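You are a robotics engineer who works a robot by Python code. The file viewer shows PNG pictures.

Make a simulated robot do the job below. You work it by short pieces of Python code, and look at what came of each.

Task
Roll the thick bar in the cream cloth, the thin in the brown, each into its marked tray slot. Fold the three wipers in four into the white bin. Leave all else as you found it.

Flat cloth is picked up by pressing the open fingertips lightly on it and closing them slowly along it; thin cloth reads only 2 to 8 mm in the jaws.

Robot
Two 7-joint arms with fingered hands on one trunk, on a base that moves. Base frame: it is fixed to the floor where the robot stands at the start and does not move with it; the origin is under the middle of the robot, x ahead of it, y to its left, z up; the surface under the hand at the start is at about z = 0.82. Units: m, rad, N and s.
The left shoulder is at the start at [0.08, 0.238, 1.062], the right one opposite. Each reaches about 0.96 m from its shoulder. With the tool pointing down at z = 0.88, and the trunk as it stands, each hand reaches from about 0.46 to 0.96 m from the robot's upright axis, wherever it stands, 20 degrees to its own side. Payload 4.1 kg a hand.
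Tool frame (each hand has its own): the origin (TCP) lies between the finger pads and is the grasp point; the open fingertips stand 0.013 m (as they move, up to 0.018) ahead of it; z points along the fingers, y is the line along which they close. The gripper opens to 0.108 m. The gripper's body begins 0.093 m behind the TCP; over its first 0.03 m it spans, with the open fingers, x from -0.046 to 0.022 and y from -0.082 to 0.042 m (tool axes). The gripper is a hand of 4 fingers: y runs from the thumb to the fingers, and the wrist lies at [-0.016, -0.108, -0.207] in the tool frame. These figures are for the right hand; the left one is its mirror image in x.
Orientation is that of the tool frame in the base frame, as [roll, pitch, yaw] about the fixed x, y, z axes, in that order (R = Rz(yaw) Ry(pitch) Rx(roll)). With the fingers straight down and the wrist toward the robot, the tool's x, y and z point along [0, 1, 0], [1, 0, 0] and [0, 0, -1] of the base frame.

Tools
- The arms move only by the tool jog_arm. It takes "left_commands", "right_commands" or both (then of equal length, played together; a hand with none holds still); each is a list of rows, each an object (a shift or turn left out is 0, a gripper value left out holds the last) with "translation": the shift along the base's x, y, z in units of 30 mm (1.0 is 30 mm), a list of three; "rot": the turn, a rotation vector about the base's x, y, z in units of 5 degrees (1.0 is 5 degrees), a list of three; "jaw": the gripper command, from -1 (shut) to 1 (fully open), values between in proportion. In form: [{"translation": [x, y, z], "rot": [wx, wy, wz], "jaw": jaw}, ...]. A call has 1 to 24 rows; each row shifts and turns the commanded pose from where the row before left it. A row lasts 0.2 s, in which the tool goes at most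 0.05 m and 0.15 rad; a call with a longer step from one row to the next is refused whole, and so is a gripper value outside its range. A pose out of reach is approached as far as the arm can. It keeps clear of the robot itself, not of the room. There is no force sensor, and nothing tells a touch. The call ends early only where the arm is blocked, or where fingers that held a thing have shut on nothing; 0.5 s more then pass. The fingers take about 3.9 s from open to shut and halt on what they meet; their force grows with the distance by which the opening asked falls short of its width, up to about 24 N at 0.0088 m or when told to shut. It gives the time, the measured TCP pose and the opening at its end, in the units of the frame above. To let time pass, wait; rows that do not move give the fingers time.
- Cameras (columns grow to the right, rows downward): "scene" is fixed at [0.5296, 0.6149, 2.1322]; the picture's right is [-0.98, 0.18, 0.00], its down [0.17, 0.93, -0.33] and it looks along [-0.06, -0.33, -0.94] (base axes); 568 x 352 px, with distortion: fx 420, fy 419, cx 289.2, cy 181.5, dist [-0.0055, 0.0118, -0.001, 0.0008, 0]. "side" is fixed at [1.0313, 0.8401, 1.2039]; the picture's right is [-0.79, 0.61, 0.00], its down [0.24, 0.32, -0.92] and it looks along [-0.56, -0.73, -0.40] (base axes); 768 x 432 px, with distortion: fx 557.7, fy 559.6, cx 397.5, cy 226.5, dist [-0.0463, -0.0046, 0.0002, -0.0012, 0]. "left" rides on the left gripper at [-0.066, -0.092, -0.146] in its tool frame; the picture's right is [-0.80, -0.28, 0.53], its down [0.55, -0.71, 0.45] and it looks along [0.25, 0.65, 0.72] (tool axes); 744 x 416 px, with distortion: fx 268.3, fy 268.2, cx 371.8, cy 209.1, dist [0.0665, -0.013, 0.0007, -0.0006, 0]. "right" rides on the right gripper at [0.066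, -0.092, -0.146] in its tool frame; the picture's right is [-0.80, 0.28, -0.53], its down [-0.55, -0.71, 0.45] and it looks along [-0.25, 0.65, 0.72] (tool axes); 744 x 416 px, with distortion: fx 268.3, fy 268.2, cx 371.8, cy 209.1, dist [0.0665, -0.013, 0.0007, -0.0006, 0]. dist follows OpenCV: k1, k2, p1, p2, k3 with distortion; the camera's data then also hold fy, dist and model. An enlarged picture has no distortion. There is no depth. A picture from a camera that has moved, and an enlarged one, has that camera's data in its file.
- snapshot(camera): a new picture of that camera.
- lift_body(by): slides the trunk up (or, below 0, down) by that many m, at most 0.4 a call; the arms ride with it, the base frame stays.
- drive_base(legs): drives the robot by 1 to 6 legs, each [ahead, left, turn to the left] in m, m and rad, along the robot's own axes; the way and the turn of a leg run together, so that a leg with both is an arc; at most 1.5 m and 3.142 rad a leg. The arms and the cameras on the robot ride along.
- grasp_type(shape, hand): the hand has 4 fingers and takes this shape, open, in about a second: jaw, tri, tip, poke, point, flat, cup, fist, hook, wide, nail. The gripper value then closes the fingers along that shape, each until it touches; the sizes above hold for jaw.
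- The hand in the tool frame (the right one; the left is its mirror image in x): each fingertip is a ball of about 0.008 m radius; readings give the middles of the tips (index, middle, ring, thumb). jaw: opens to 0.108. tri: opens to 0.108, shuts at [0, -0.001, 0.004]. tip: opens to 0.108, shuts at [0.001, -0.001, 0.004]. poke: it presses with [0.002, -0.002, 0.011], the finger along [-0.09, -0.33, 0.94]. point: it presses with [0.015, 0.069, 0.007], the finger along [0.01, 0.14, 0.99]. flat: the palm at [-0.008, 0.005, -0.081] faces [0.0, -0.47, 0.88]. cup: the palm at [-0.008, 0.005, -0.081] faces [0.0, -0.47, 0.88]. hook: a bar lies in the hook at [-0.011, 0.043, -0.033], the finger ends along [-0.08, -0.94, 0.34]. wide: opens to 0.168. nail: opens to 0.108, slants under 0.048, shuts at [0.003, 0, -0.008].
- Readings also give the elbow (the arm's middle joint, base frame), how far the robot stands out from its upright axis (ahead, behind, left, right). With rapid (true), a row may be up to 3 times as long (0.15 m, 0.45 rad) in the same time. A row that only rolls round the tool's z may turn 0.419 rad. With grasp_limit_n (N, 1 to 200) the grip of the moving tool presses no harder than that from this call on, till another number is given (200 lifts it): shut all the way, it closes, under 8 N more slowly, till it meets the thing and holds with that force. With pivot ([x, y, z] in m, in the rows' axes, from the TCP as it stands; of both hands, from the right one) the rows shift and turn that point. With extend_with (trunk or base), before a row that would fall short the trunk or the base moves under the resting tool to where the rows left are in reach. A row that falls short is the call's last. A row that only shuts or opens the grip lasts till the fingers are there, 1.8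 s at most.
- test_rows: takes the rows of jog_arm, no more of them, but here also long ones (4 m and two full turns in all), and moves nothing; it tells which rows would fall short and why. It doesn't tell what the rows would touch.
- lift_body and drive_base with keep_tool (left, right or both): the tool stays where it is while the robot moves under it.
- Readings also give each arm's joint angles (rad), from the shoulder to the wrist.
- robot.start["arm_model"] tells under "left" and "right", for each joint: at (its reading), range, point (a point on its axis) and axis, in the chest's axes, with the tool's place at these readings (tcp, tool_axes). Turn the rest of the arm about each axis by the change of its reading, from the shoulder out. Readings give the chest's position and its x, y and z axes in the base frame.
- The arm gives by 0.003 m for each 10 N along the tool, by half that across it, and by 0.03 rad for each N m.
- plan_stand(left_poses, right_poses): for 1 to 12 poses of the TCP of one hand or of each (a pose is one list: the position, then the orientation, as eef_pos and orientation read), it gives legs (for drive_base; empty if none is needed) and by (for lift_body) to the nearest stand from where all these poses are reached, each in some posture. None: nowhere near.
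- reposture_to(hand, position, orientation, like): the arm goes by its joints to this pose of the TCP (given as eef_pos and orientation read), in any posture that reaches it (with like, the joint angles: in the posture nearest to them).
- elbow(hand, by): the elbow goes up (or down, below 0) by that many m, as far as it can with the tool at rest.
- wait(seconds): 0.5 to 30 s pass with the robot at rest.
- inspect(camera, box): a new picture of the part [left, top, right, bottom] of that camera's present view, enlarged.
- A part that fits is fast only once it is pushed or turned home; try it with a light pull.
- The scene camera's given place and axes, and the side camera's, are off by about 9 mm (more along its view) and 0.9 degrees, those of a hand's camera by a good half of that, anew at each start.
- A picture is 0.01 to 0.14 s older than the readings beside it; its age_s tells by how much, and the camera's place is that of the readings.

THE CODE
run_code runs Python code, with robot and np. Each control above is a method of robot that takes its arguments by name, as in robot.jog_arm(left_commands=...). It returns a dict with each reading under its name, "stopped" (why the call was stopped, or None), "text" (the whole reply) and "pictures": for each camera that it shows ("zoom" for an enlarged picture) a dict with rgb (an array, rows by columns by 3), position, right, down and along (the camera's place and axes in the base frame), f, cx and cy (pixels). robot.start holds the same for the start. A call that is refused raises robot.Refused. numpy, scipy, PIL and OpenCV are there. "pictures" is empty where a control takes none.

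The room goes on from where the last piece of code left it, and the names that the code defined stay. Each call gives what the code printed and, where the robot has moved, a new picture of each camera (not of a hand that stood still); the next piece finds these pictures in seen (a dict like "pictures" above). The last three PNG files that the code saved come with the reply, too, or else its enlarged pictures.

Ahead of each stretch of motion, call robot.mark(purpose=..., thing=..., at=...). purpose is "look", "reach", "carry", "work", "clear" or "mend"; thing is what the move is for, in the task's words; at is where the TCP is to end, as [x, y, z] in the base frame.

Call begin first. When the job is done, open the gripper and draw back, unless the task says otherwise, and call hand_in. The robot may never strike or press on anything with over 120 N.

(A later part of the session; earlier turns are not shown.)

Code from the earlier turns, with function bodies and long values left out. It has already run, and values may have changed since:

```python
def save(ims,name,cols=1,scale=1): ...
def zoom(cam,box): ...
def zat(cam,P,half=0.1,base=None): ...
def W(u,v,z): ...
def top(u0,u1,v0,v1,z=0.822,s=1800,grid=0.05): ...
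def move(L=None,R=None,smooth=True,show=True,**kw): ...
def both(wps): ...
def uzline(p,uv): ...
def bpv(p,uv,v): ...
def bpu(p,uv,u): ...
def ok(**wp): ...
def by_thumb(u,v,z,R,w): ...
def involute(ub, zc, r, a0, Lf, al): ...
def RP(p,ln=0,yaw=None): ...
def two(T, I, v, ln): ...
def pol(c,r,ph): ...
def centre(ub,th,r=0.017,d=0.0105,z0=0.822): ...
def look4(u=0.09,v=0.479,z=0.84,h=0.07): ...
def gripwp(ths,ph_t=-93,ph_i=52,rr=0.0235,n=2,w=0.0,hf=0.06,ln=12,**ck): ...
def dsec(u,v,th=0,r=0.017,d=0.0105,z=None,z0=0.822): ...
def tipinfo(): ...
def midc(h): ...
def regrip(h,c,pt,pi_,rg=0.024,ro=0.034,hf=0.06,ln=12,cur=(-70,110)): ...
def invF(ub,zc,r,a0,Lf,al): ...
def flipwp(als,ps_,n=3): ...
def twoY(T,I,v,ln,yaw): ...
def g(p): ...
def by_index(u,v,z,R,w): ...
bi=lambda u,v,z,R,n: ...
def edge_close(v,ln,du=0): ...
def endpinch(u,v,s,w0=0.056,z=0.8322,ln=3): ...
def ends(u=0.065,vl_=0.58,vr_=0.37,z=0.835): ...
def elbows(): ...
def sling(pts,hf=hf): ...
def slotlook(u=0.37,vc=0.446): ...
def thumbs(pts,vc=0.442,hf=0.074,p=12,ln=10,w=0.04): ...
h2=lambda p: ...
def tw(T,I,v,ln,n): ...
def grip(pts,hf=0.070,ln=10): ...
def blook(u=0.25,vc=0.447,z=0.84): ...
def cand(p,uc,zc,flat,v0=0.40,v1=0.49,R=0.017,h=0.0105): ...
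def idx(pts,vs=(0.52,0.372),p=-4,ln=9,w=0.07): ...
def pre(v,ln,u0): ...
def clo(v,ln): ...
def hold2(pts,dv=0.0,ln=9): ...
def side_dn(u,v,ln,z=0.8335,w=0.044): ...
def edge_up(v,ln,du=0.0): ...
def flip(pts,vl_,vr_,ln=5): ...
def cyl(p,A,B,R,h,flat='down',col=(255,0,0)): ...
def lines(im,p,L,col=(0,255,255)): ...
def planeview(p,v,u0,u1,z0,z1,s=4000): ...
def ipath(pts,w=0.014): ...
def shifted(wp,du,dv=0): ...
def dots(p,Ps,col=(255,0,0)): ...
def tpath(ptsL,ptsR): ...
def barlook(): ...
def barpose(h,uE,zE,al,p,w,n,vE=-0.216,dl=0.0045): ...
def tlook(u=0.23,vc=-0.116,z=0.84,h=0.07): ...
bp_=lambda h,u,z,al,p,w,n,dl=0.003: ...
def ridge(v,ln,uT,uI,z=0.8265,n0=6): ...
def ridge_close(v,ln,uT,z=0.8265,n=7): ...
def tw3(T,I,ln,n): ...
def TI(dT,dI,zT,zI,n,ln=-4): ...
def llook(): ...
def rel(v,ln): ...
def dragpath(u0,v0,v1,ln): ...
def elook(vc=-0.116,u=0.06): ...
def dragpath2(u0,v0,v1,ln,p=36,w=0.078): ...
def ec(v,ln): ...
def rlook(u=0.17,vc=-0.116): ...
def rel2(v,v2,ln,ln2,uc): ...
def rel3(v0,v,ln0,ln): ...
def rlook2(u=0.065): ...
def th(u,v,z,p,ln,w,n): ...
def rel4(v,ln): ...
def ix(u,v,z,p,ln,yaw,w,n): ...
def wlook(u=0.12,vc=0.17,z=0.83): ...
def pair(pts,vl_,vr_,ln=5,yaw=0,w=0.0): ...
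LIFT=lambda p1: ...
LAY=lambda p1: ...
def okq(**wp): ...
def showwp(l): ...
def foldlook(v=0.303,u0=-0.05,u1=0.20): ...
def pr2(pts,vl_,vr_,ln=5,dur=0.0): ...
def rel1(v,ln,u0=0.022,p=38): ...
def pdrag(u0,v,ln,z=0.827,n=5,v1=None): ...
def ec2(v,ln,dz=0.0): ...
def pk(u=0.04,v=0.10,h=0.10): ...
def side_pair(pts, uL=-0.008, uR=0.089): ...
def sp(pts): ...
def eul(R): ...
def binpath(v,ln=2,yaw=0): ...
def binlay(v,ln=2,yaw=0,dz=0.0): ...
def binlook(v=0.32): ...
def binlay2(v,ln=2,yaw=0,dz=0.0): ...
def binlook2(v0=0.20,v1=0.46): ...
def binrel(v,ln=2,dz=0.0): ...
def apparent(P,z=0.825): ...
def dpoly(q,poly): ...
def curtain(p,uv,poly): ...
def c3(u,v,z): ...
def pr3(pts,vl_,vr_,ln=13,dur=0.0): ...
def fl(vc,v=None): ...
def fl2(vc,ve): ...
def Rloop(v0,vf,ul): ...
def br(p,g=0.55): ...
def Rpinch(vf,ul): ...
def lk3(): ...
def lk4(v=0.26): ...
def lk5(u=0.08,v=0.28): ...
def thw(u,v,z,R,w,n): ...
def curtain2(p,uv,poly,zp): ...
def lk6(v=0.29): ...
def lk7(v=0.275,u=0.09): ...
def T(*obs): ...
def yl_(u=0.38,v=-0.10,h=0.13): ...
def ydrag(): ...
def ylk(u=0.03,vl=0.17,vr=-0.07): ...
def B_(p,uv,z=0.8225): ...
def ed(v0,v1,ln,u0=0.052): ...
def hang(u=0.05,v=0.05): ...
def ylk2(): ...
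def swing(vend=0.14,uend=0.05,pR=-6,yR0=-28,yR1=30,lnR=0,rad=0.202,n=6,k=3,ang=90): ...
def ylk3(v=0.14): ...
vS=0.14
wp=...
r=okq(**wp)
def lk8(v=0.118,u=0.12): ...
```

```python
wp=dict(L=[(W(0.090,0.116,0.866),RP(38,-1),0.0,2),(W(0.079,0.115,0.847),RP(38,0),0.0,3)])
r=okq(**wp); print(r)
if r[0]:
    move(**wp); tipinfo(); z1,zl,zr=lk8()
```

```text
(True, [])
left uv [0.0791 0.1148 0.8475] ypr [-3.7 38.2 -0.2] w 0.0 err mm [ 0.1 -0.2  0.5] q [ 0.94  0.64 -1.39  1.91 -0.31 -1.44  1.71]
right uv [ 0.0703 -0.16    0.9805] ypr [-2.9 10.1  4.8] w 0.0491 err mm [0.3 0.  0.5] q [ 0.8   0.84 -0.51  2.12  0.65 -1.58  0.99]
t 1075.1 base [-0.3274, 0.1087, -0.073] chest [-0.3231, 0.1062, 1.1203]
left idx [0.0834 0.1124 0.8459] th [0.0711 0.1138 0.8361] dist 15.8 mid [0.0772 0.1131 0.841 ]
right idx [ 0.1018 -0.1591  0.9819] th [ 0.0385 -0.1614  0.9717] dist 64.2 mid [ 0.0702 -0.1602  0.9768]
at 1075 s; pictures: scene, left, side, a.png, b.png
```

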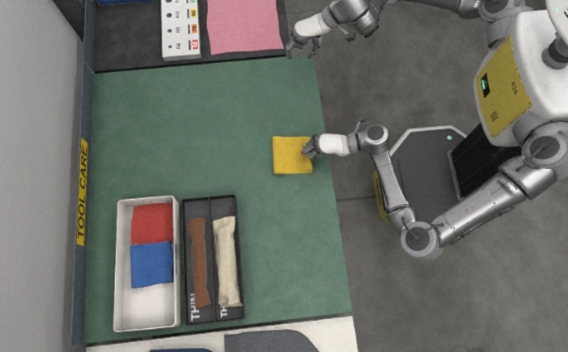

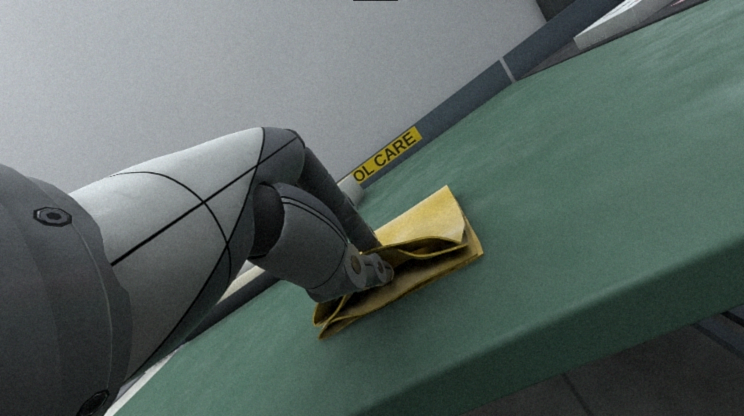

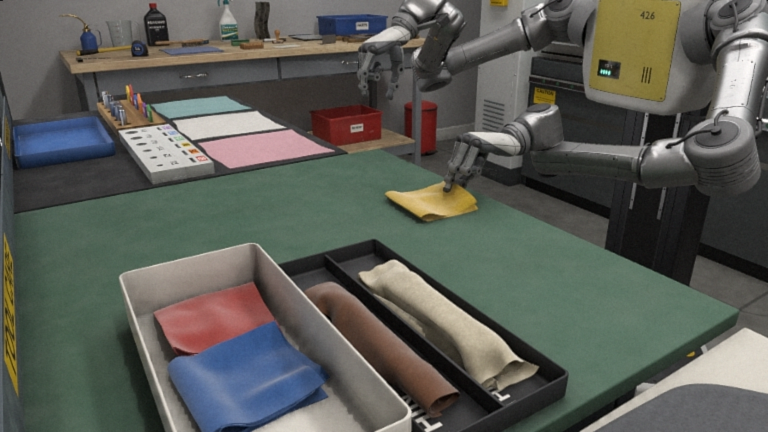

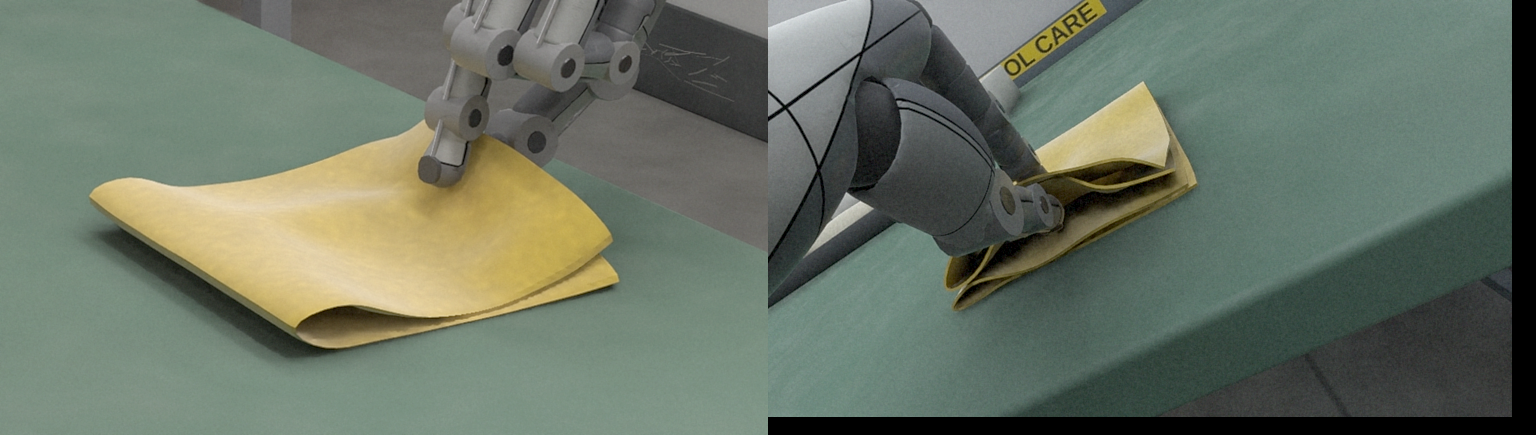

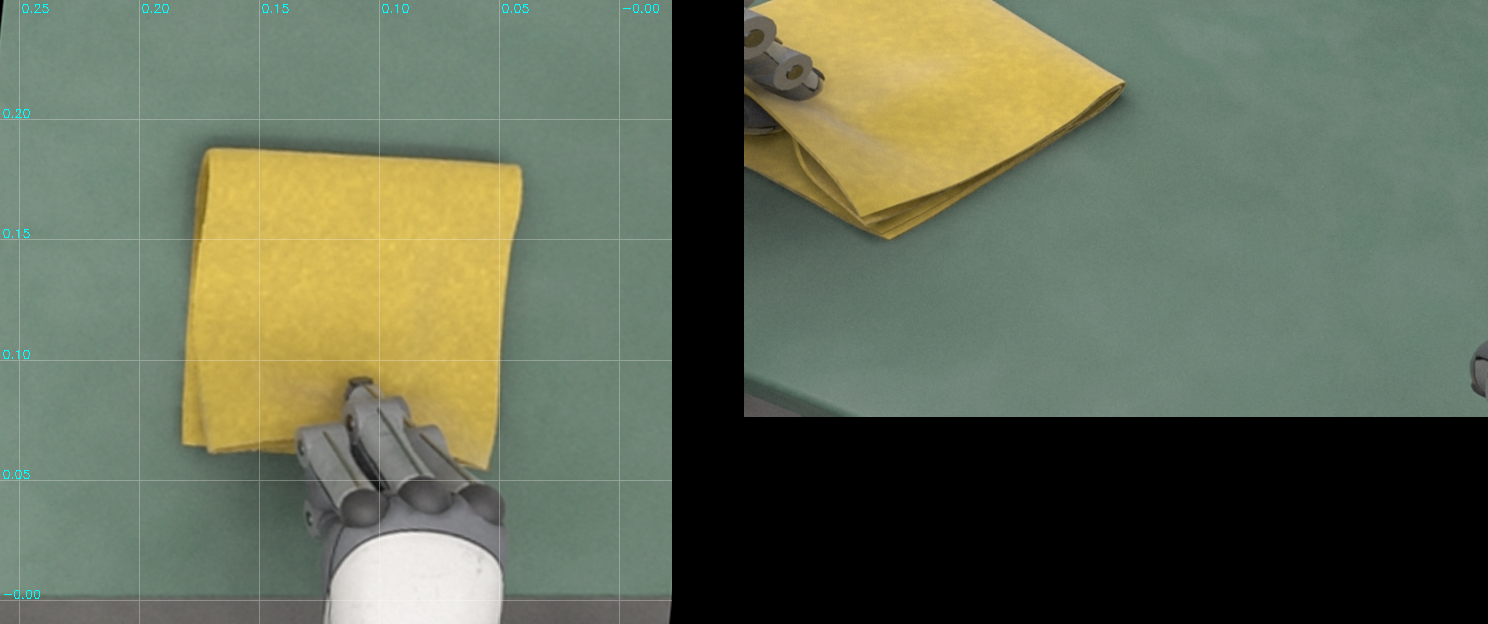

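```python
vY=0.116
wp=dict(L=[th(0.069,vY,0.8375,38,0,0.014,3),th(0.036,vY,0.839,33,-2,0.046,5),ix(0.094,vY,0.858,2,-5,0,0.070,6)])
r=okq(**wp); print(r)
if r[0]:
    robot.mark(purpose='clear',thing='yellow wiper',at=wp['L'][-1][0].tolist())
    move(**wp); tipinfo(); z1,zl,zr=lk8()
```

```text
(True, [])
left uv [0.0504 0.116  0.8605] ypr [-3.9  1.9 -5.2] w 0.062 err mm [-0.1 -0.3  0.4] q [ 1.07  0.7  -1.15  2.01  0.59 -1.48  1.5 ]
right uv [ 0.0703 -0.16    0.9805] ypr [-2.9 10.1  4.8] w 0.0491 err mm [0.3 0.  0.5] q [ 0.8   0.84 -0.51  2.12  0.65 -1.58  0.99]
t 1079.0 base [-0.3274, 0.1087, -0.073] chest [-0.3229, 0.1062, 1.1192]
left idx [0.0909 0.1163 0.8577] th [0.0108 0.12   0.8553] dist 80.2 mid [0.0508 0.1182 0.8565]
right idx [ 0.1018 -0.1591  0.9819] th [ 0.0385 -0.1614  0.9717] dist 64.2 mid [ 0.0702 -0.1602  0.9768]
at 1079 s; pictures: scene, left, side, a.png, b.png
```

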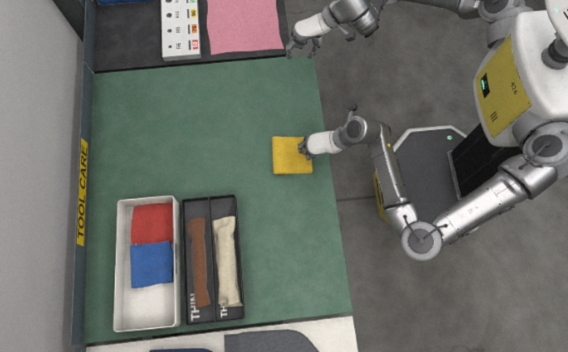

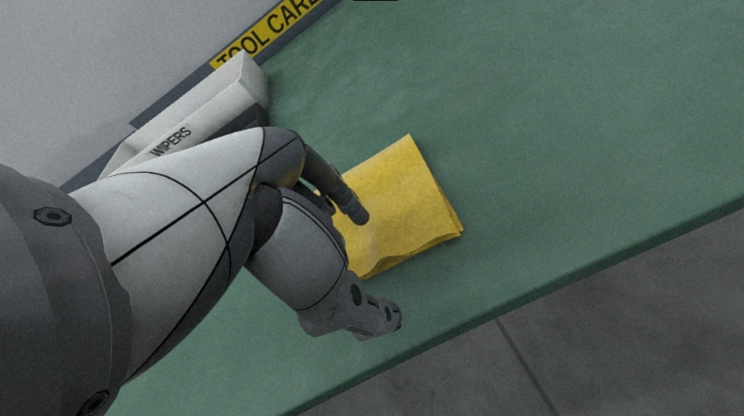

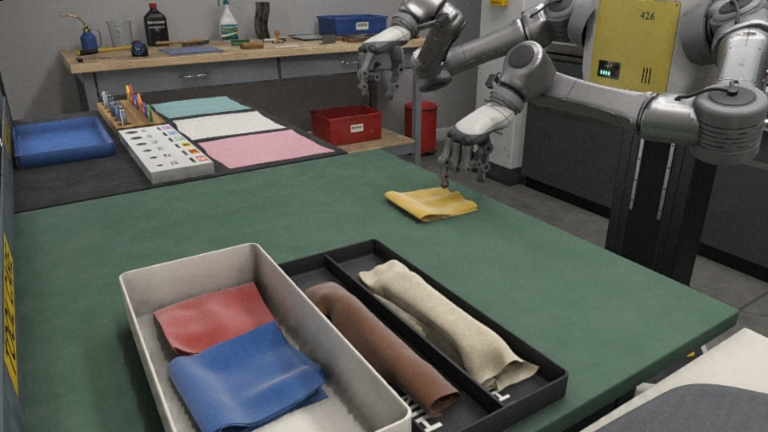

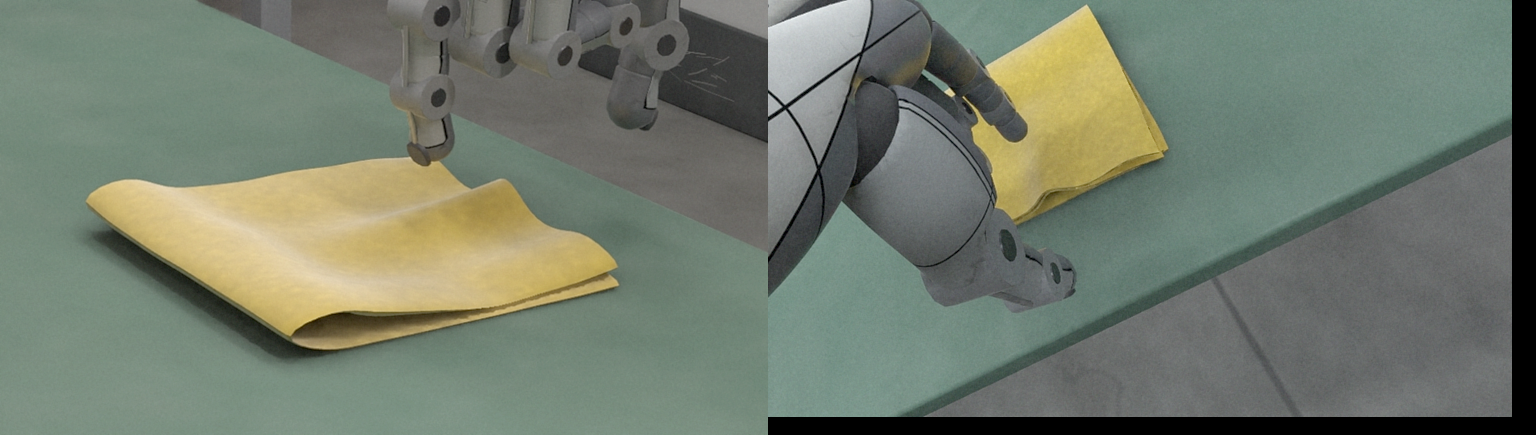

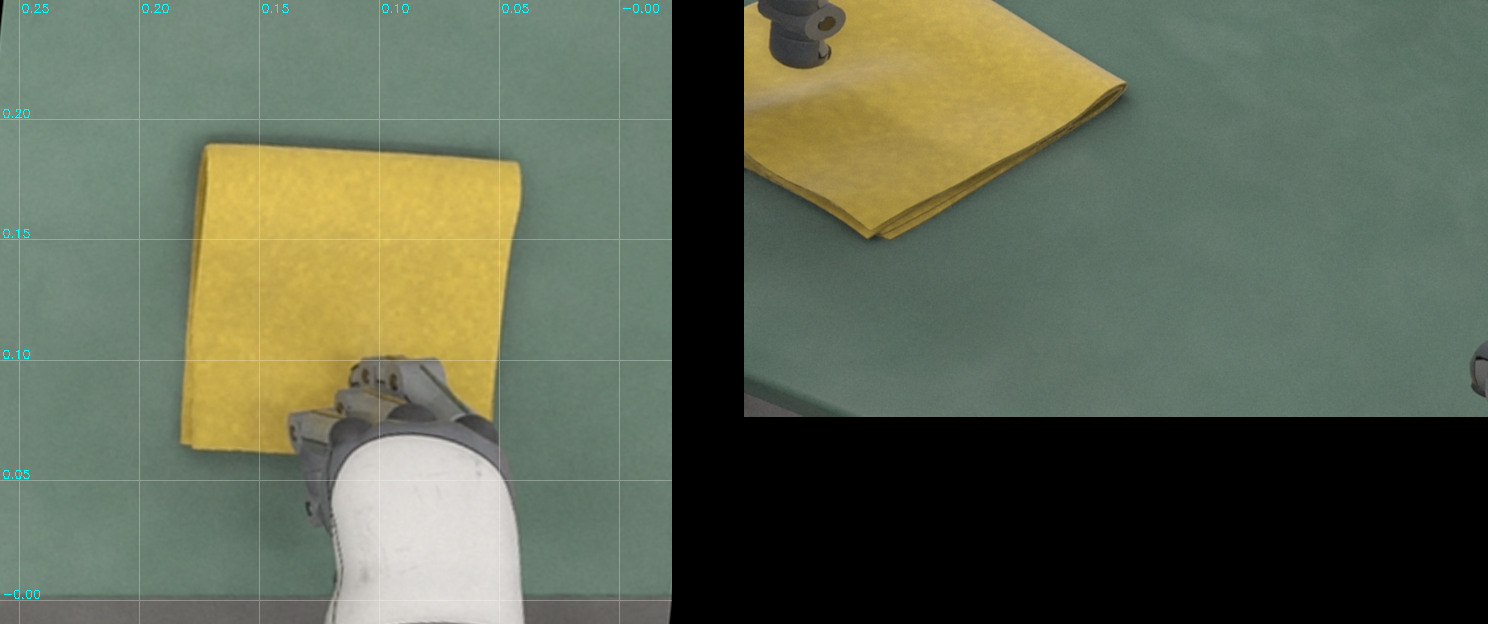

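```python
wp=dict(L=[ix(0.096,vY,0.842,1,-5,0,0.076,2),ix(0.096,vY,0.8328,1,-5,0,0.078,2),ix(0.066,vY+0.001,0.8328,6,-6,0,0.078,2),ix(0.030,vY+0.002,0.8325,28,-6,0,0.078,4),ix(0.007,vY+0.002,0.8325,38,-6,0,0.078,3),ix(0.000,vY+0.002,0.8325,40,-6,0,0.078,2)])
r=okq(**wp); print(r)
if r[0]:
    robot.mark(purpose='work',thing='yellow wiper',at=wp['L'][-1][0].tolist())
    move(**wp); tipinfo(); z1,zl,zr=lk8(0.118,0.04)
```

```text
(True, [])
left uv [-0.0382  0.118   0.8052] ypr [-7.6 40.1 -5. ] w 0.0794 err mm [ 0.5 -0.4  0.5] q [ 0.74  0.68 -1.5   2.11 -0.6  -1.53  1.8 ]
right uv [ 0.0703 -0.1598  0.9806] ypr [-2.9 10.1  4.8] w 0.0491 err mm [0.3 0.2 0.6] q [ 0.8   0.84 -0.51  2.12  0.65 -1.58  0.99]
t 1082.3 base [-0.3274, 0.1087, -0.073] chest [-0.3236, 0.1064, 1.1196]
left idx [0.     0.1172 0.8322] th [-0.0721  0.1232  0.7721] dist 94.1 mid [-0.036   0.1202  0.8022]
right idx [ 0.1018 -0.1589  0.982 ] th [ 0.0385 -0.1612  0.9718] dist 64.2 mid [ 0.0702 -0.1601  0.9769]
at 1082 s; pictures: scene, left, side, a.png, b.png
```

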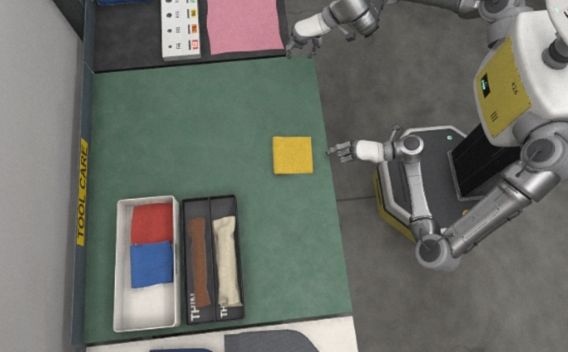

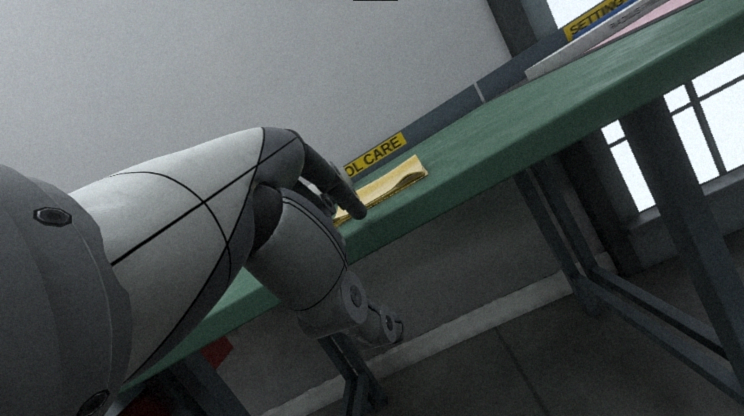

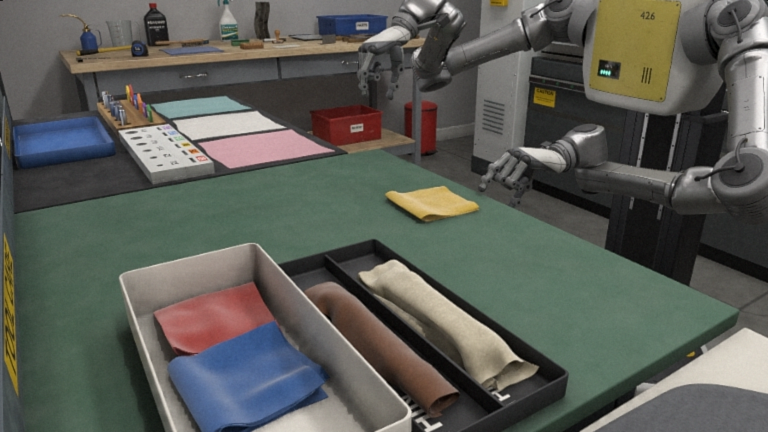

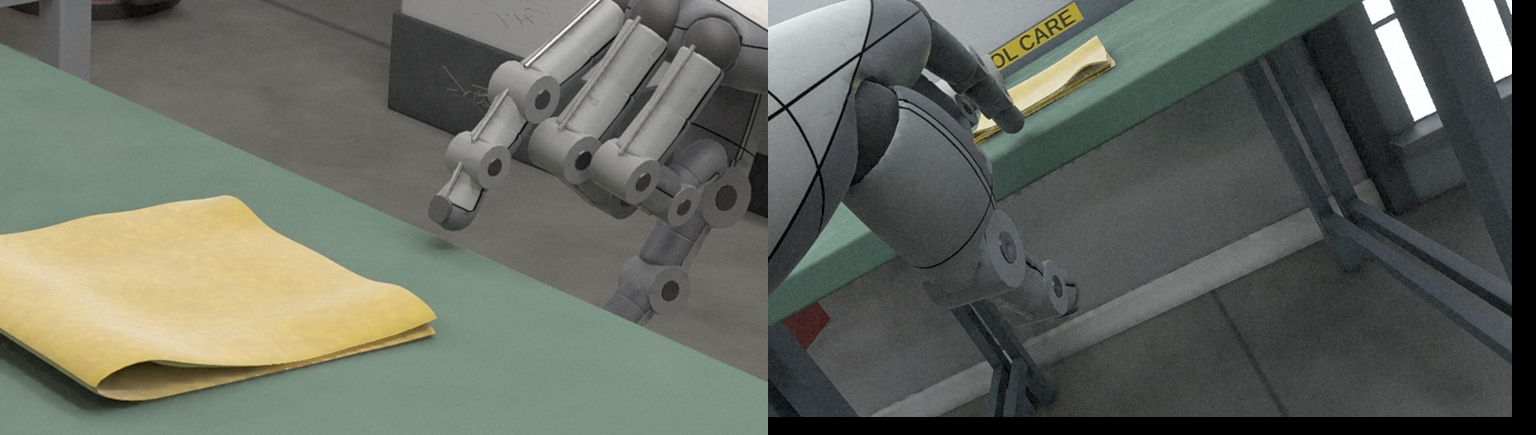

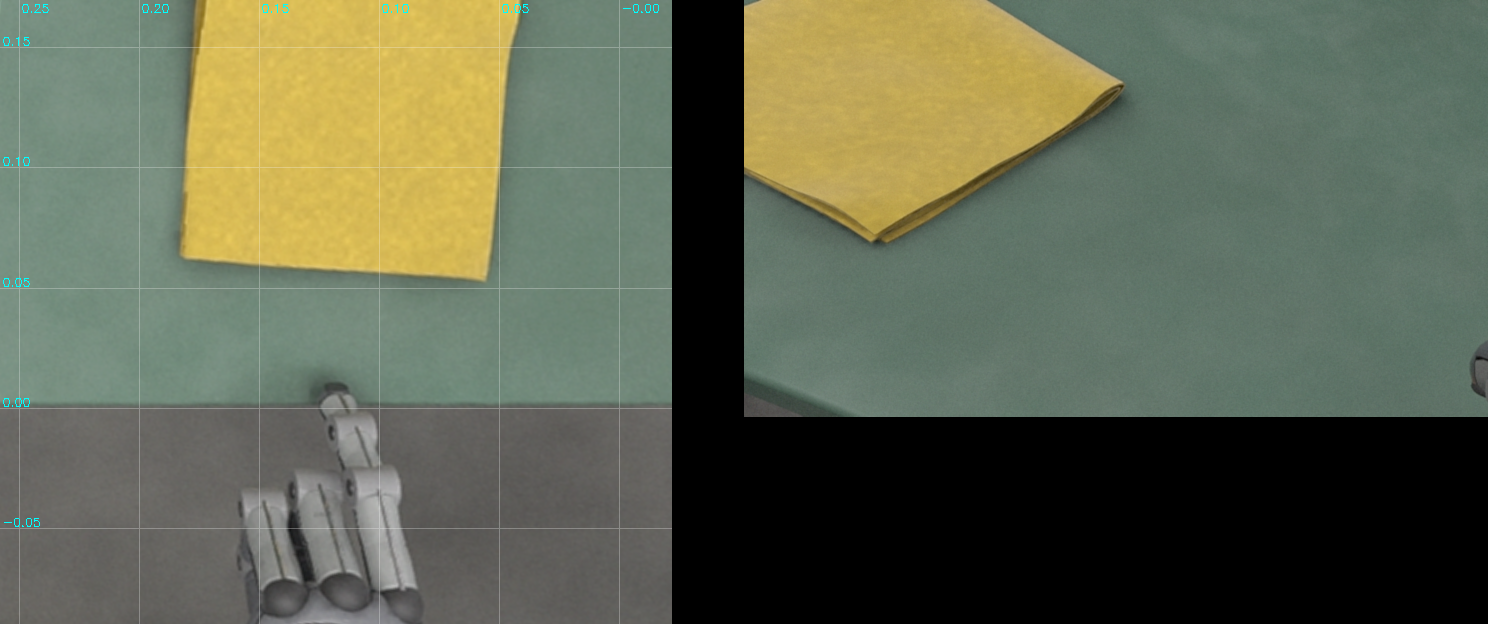

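```python
zq=0.8295
wp=dict(L=[ix(0.030,vY+0.001,0.852,24,-6,0,0.078,3),ix(0.088,vY,0.850,2,-5,0,0.078,4),ix(0.095,vY,zq,0,-5,0,0.078,3),ix(0.066,vY+0.001,zq,5,-6,0,0.078,3),ix(0.030,vY+0.002,zq,28,-6,0,0.078,4),ix(0.007,vY+0.002,zq,38,-6,0,0.078,3),ix(0.000,vY+0.002,zq+0.0005,40,-6,0,0.078,2)])
r=okq(**wp); print(r)
if r[0]:
    robot.mark(purpose='mend',thing='yellow wiper',at=wp['L'][-1][0].tolist())
    move(**wp); tipinfo(); z1,zl,zr=lk8(0.118,0.04)
```

```text
(True, [])
left uv [-0.0384  0.118   0.8033] ypr [-7.4 40.5 -4.9] w 0.0794 err mm [ 0.3 -0.4  1.1] q [ 0.71  0.67 -1.48  2.1  -0.62 -1.52  1.78]
right uv [ 0.0702 -0.1599  0.9806] ypr [-2.9 10.1  4.8] w 0.0491 err mm [0.2 0.1 0.6] q [ 0.8   0.84 -0.51  2.12  0.65 -1.58  0.99]
t 1087.2 base [-0.3274, 0.1087, -0.073] chest [-0.3238, 0.1064, 1.1197]
left idx [-4.000e-04  1.174e-01  8.305e-01] th [-0.0721  0.1231  0.77  ] dist 94.0 mid [-0.0362  0.1202  0.8002]
right idx [ 0.1017 -0.159   0.982 ] th [ 0.0384 -0.1613  0.9718] dist 64.2 mid [ 0.07   -0.1602  0.9769]
at 1087 s; pictures: scene, side, a.png, b.png
```

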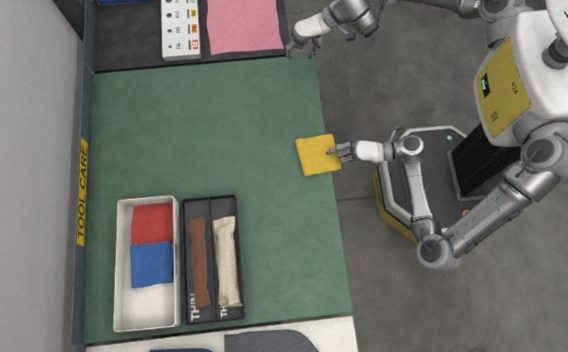

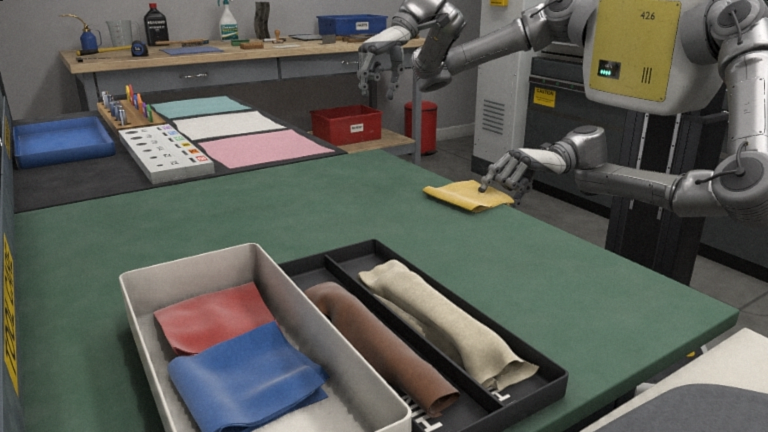

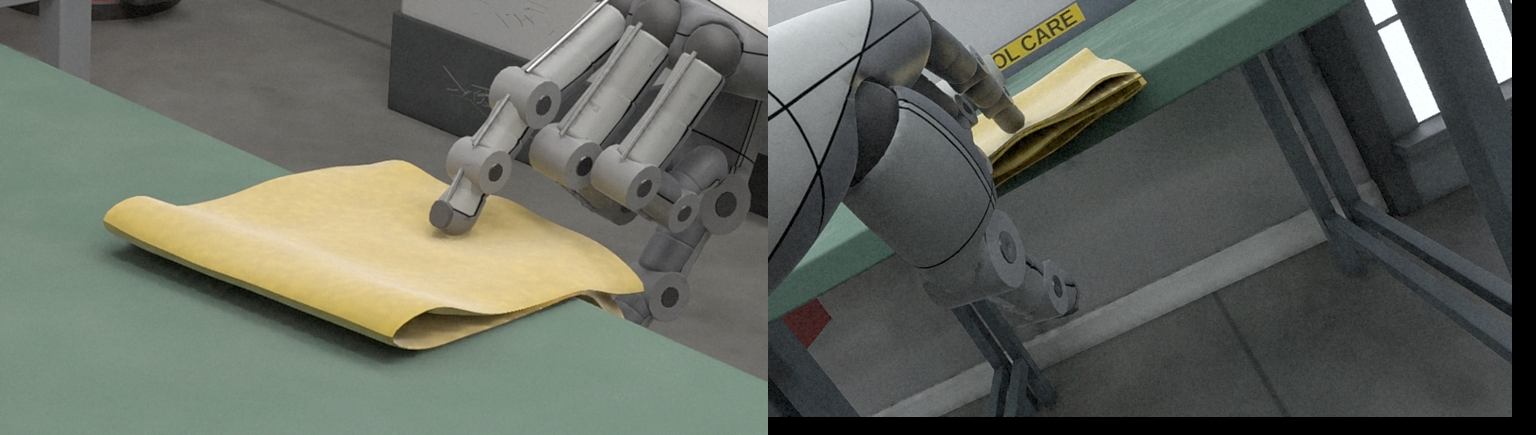

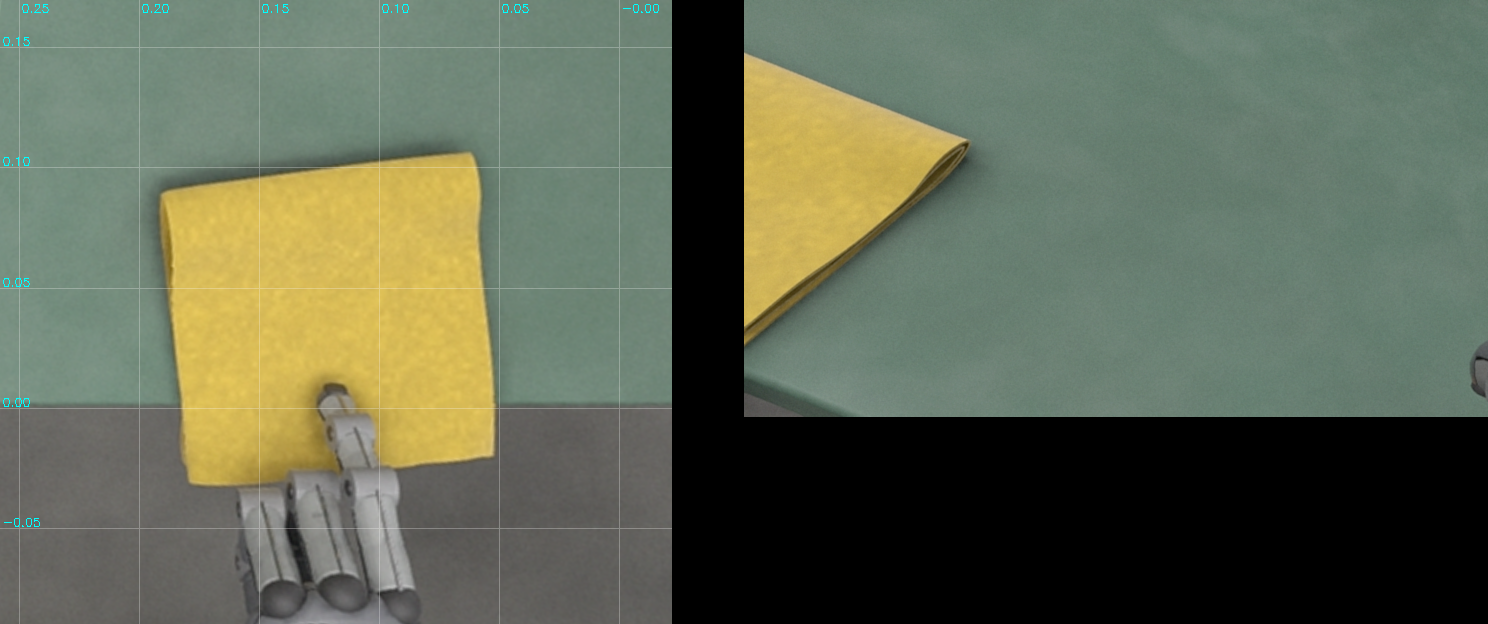

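```python
zl2=zoom('left',[335,160,465,255]); zs2=zat('side',W(-0.01,0.16,0.82),0.04)
save([br(zl2,0.5),br(zs2,0.7)],'a.png',2)
for px in[(230,183),(262,163),(292,143),(340,108)]:
    print(px,[bpu(zl,px,u).round(3).tolist() for u in(-0.012,-0.018,-0.024)])
```

```text
(230, 183) [[-0.012, 0.137, 0.808], [-0.018, 0.135, 0.81], [-0.024, 0.133, 0.812]]
(262, 163) [[-0.012, 0.117, 0.81], [-0.018, 0.115, 0.811], [-0.024, 0.114, 0.813]]
(292, 143) [[-0.012, 0.098, 0.811], [-0.018, 0.097, 0.812], [-0.024, 0.096, 0.814]]
(340, 108) [[-0.012, 0.068, 0.815], [-0.018, 0.068, 0.816], [-0.024, 0.068, 0.817]]
at 1087 s; pictures: a.png
```

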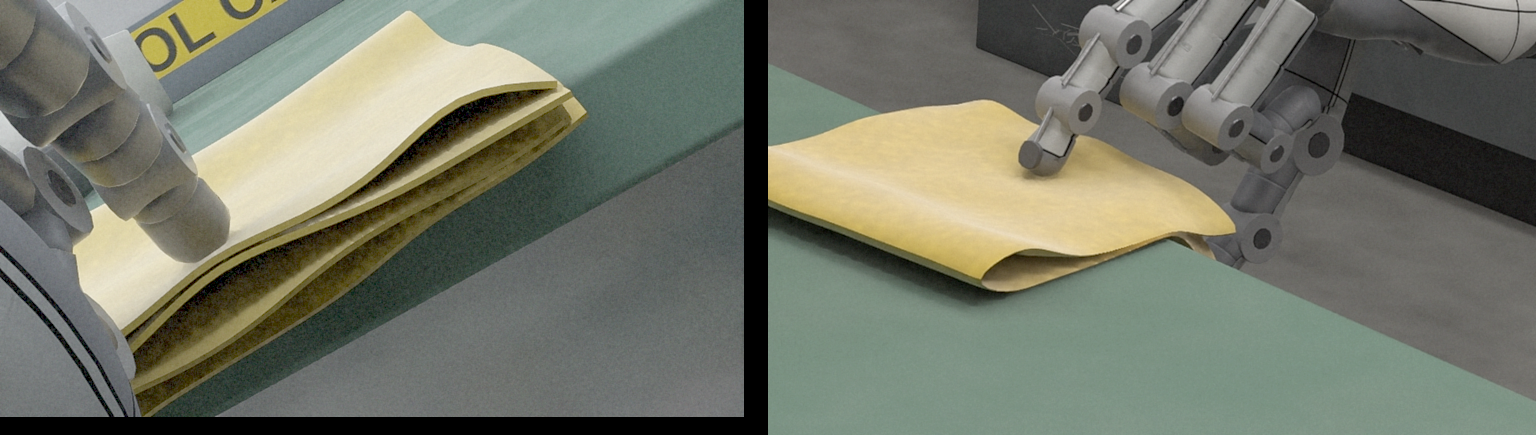

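```python
vY=0.121
wp=dict(L=[ix(-0.002,0.119,0.838,44,-6,0,0.072,2)]+ec2(vY,-6,0.005))
r=okq(**wp); print(r)
if r[0]:
    robot.mark(purpose='reach',thing='yellow wiper',at=wp['L'][-2][0].tolist())
    move(**wp); tipinfo(); z1,zl,zr=lk8(0.118,0.04)
```

```text
(True, [])
left uv [-0.0076  0.1208  0.8344] ypr [-8.8 55.2 -3.4] w 0.0 err mm [ 0.4 -0.3  0.4] q [ 0.74  0.68 -1.5   1.97 -0.86 -1.48  1.88]
right uv [ 0.0704 -0.1599  0.9804] ypr [-2.9 10.1  4.8] w 0.0491 err mm [0.4 0.1 0.4] q [ 0.8   0.84 -0.51  2.12  0.65 -1.58  0.99]
t 1091.9 base [-0.3274, 0.1087, -0.073] chest [-0.3233, 0.1064, 1.1193]
left idx [-0.0009  0.1184  0.8368] th [-0.011   0.1202  0.8228] dist 17.4 mid [-0.0059  0.1193  0.8298]
right idx [ 0.1019 -0.159   0.9818] th [ 0.0386 -0.1613  0.9716] dist 64.2 mid [ 0.0703 -0.1602  0.9767]
at 1093 s; pictures: scene, left, side, a.png, b.png
```

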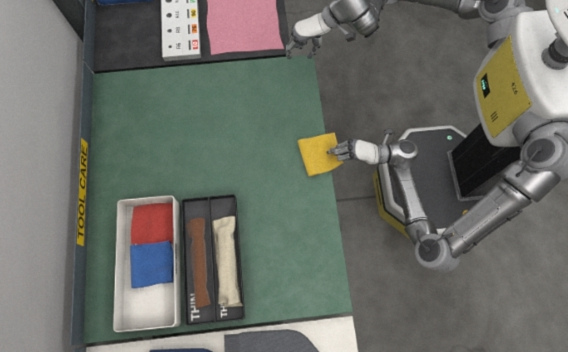

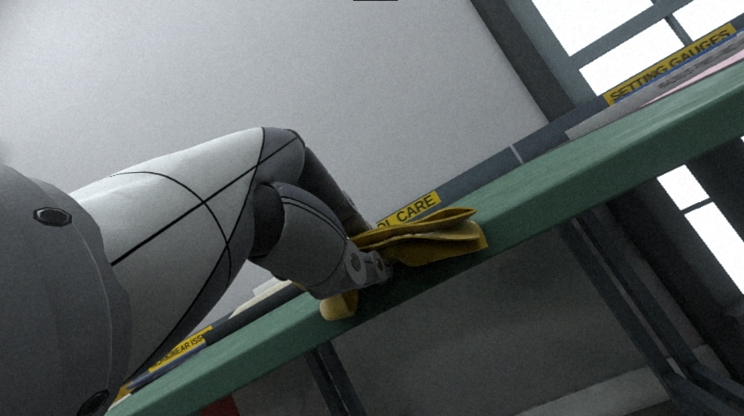

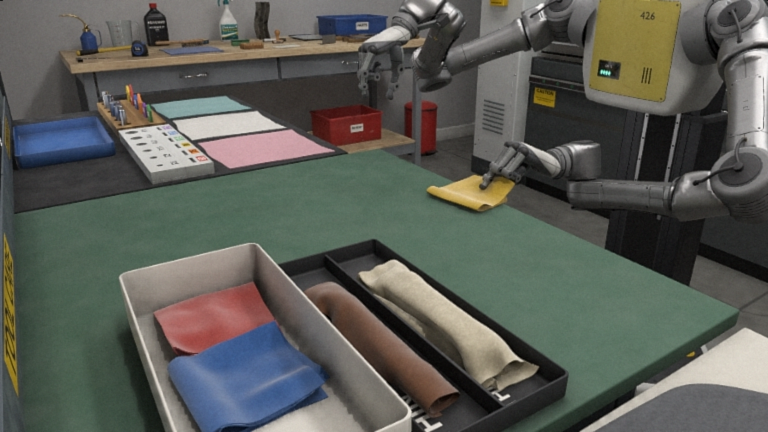

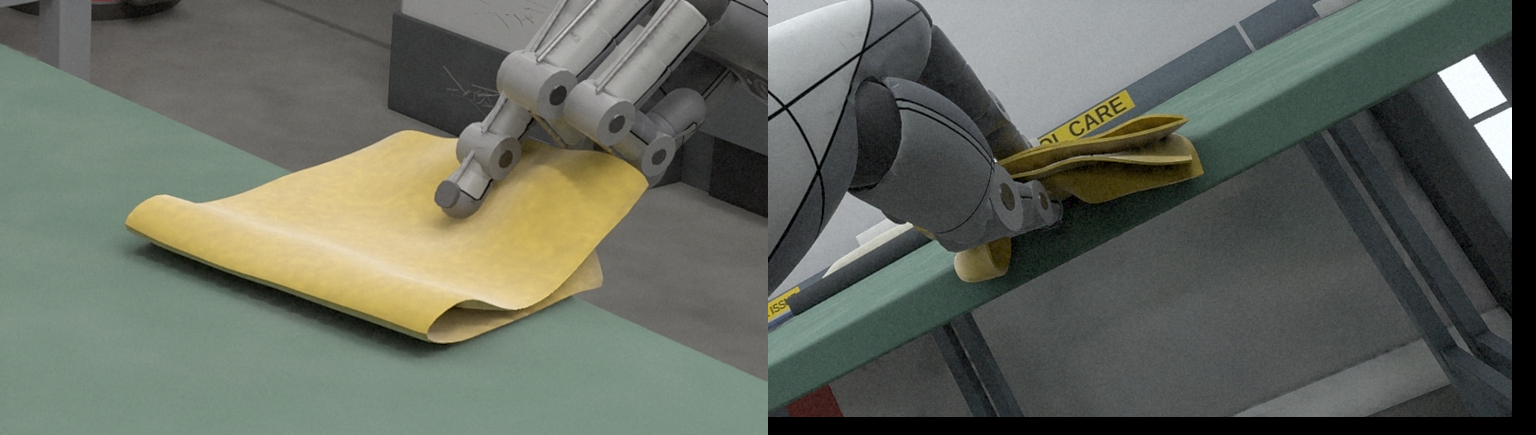

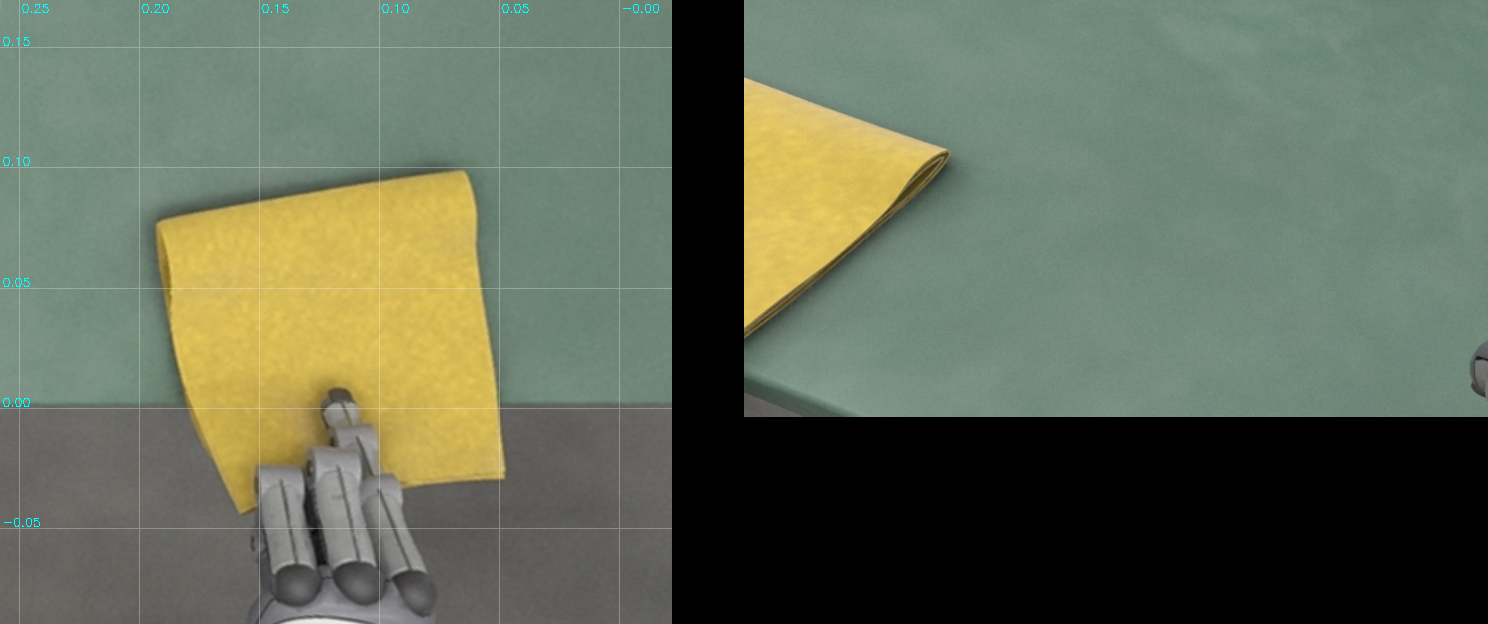

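```python
zl2=zoom('left',[345,195,500,290]); zl3=zoom('left',[290,255,414,330]); zs2=zat('side',W(-0.01,0.16,0.825),0.04); zr2=zoom('right',[0,230,130,400])
save([br(zl2,0.45),br(zl3,0.45),br(zs2,0.7),br(zr2,0.7)],'a.png',2)
```

```text
at 1093 s; pictures: a.png
```

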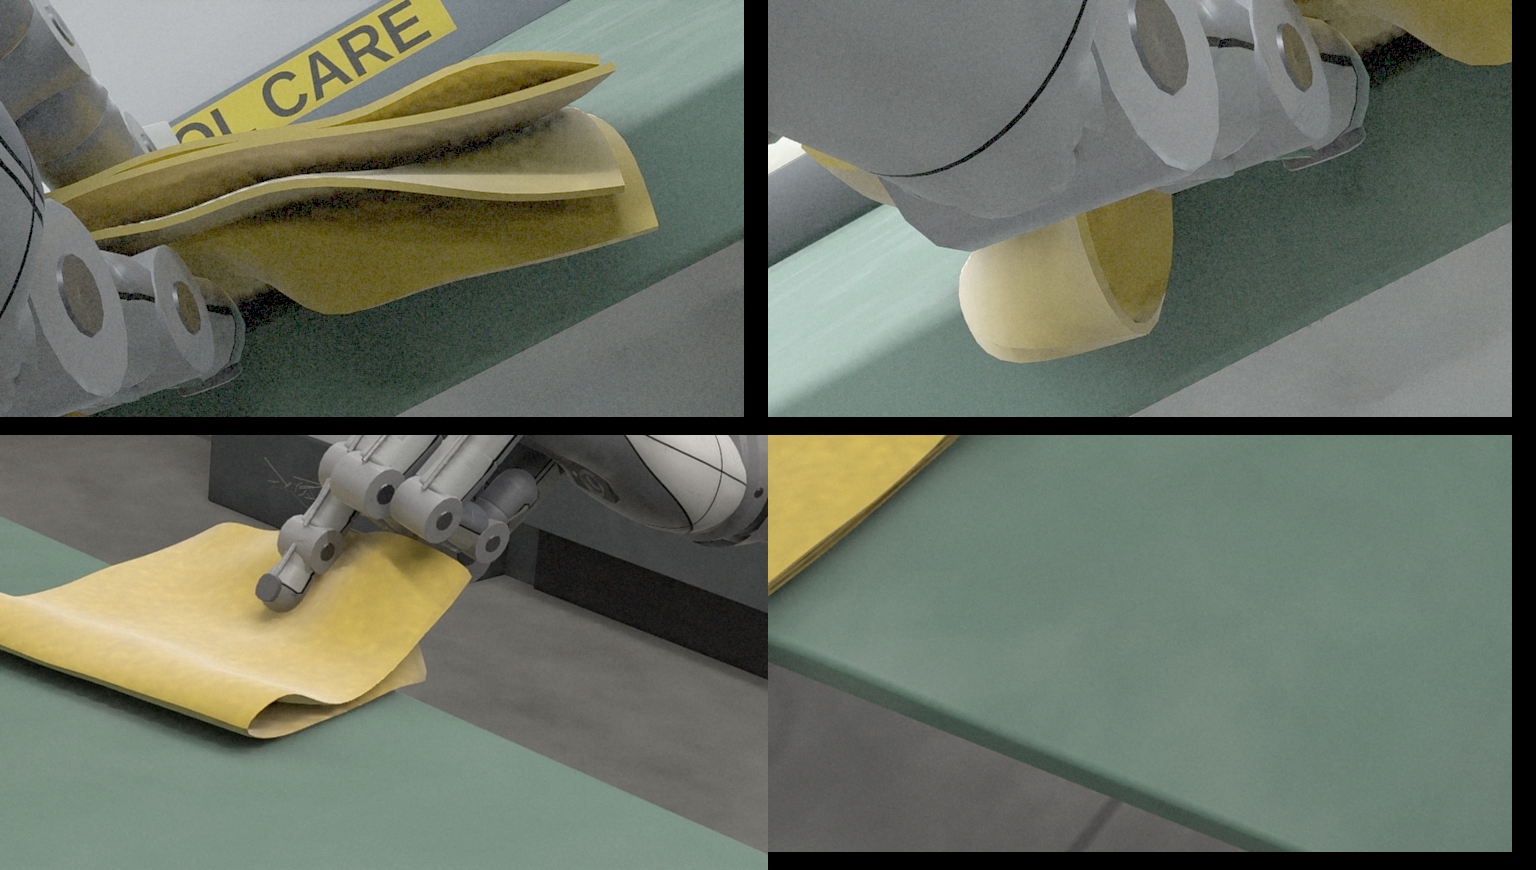

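```python
wp=dict(L=[tw((-0.018,0.817),(-0.001,0.8335),vY,-6,3),tw((-0.036,0.808),(0.000,0.8315),vY,-6,4),tw((-0.066,0.784),(0.001,0.8305),vY,-6,7)])
r=okq(**wp); print(r)
if r[0]:
    robot.mark(purpose='mend',thing='yellow wiper',at=wp['L'][-1][0].tolist())
    move(**wp); tipinfo(); z1,zl,zr=lk8(0.118,0.04)
```

```text
(True, [])
left uv [-0.0333  0.1203  0.809 ] ypr [-6.9 35.  -5.2] w 0.0656 err mm [ 0.8 -1.  -0.7] q [ 0.74  0.69 -1.44  2.15 -0.47 -1.52  1.74]
right uv [ 0.0705 -0.1598  0.9803] ypr [-2.9 10.1  4.8] w 0.0491 err mm [0.5 0.1 0.3] q [ 0.8   0.84 -0.51  2.12  0.65 -1.58  0.99]
t 1096.2 base [-0.3274, 0.1087, -0.073] chest [-0.3235, 0.1064, 1.1188]
left idx [0.005  0.12   0.8308] th [-0.0645  0.1235  0.7839] dist 83.9 mid [-0.0298  0.1218  0.8074]
right idx [ 0.102  -0.159   0.9817] th [ 0.0387 -0.1613  0.9715] dist 64.2 mid [ 0.0704 -0.1602  0.9766]
at 1097 s; pictures: scene, left, side, a.png, b.png
```

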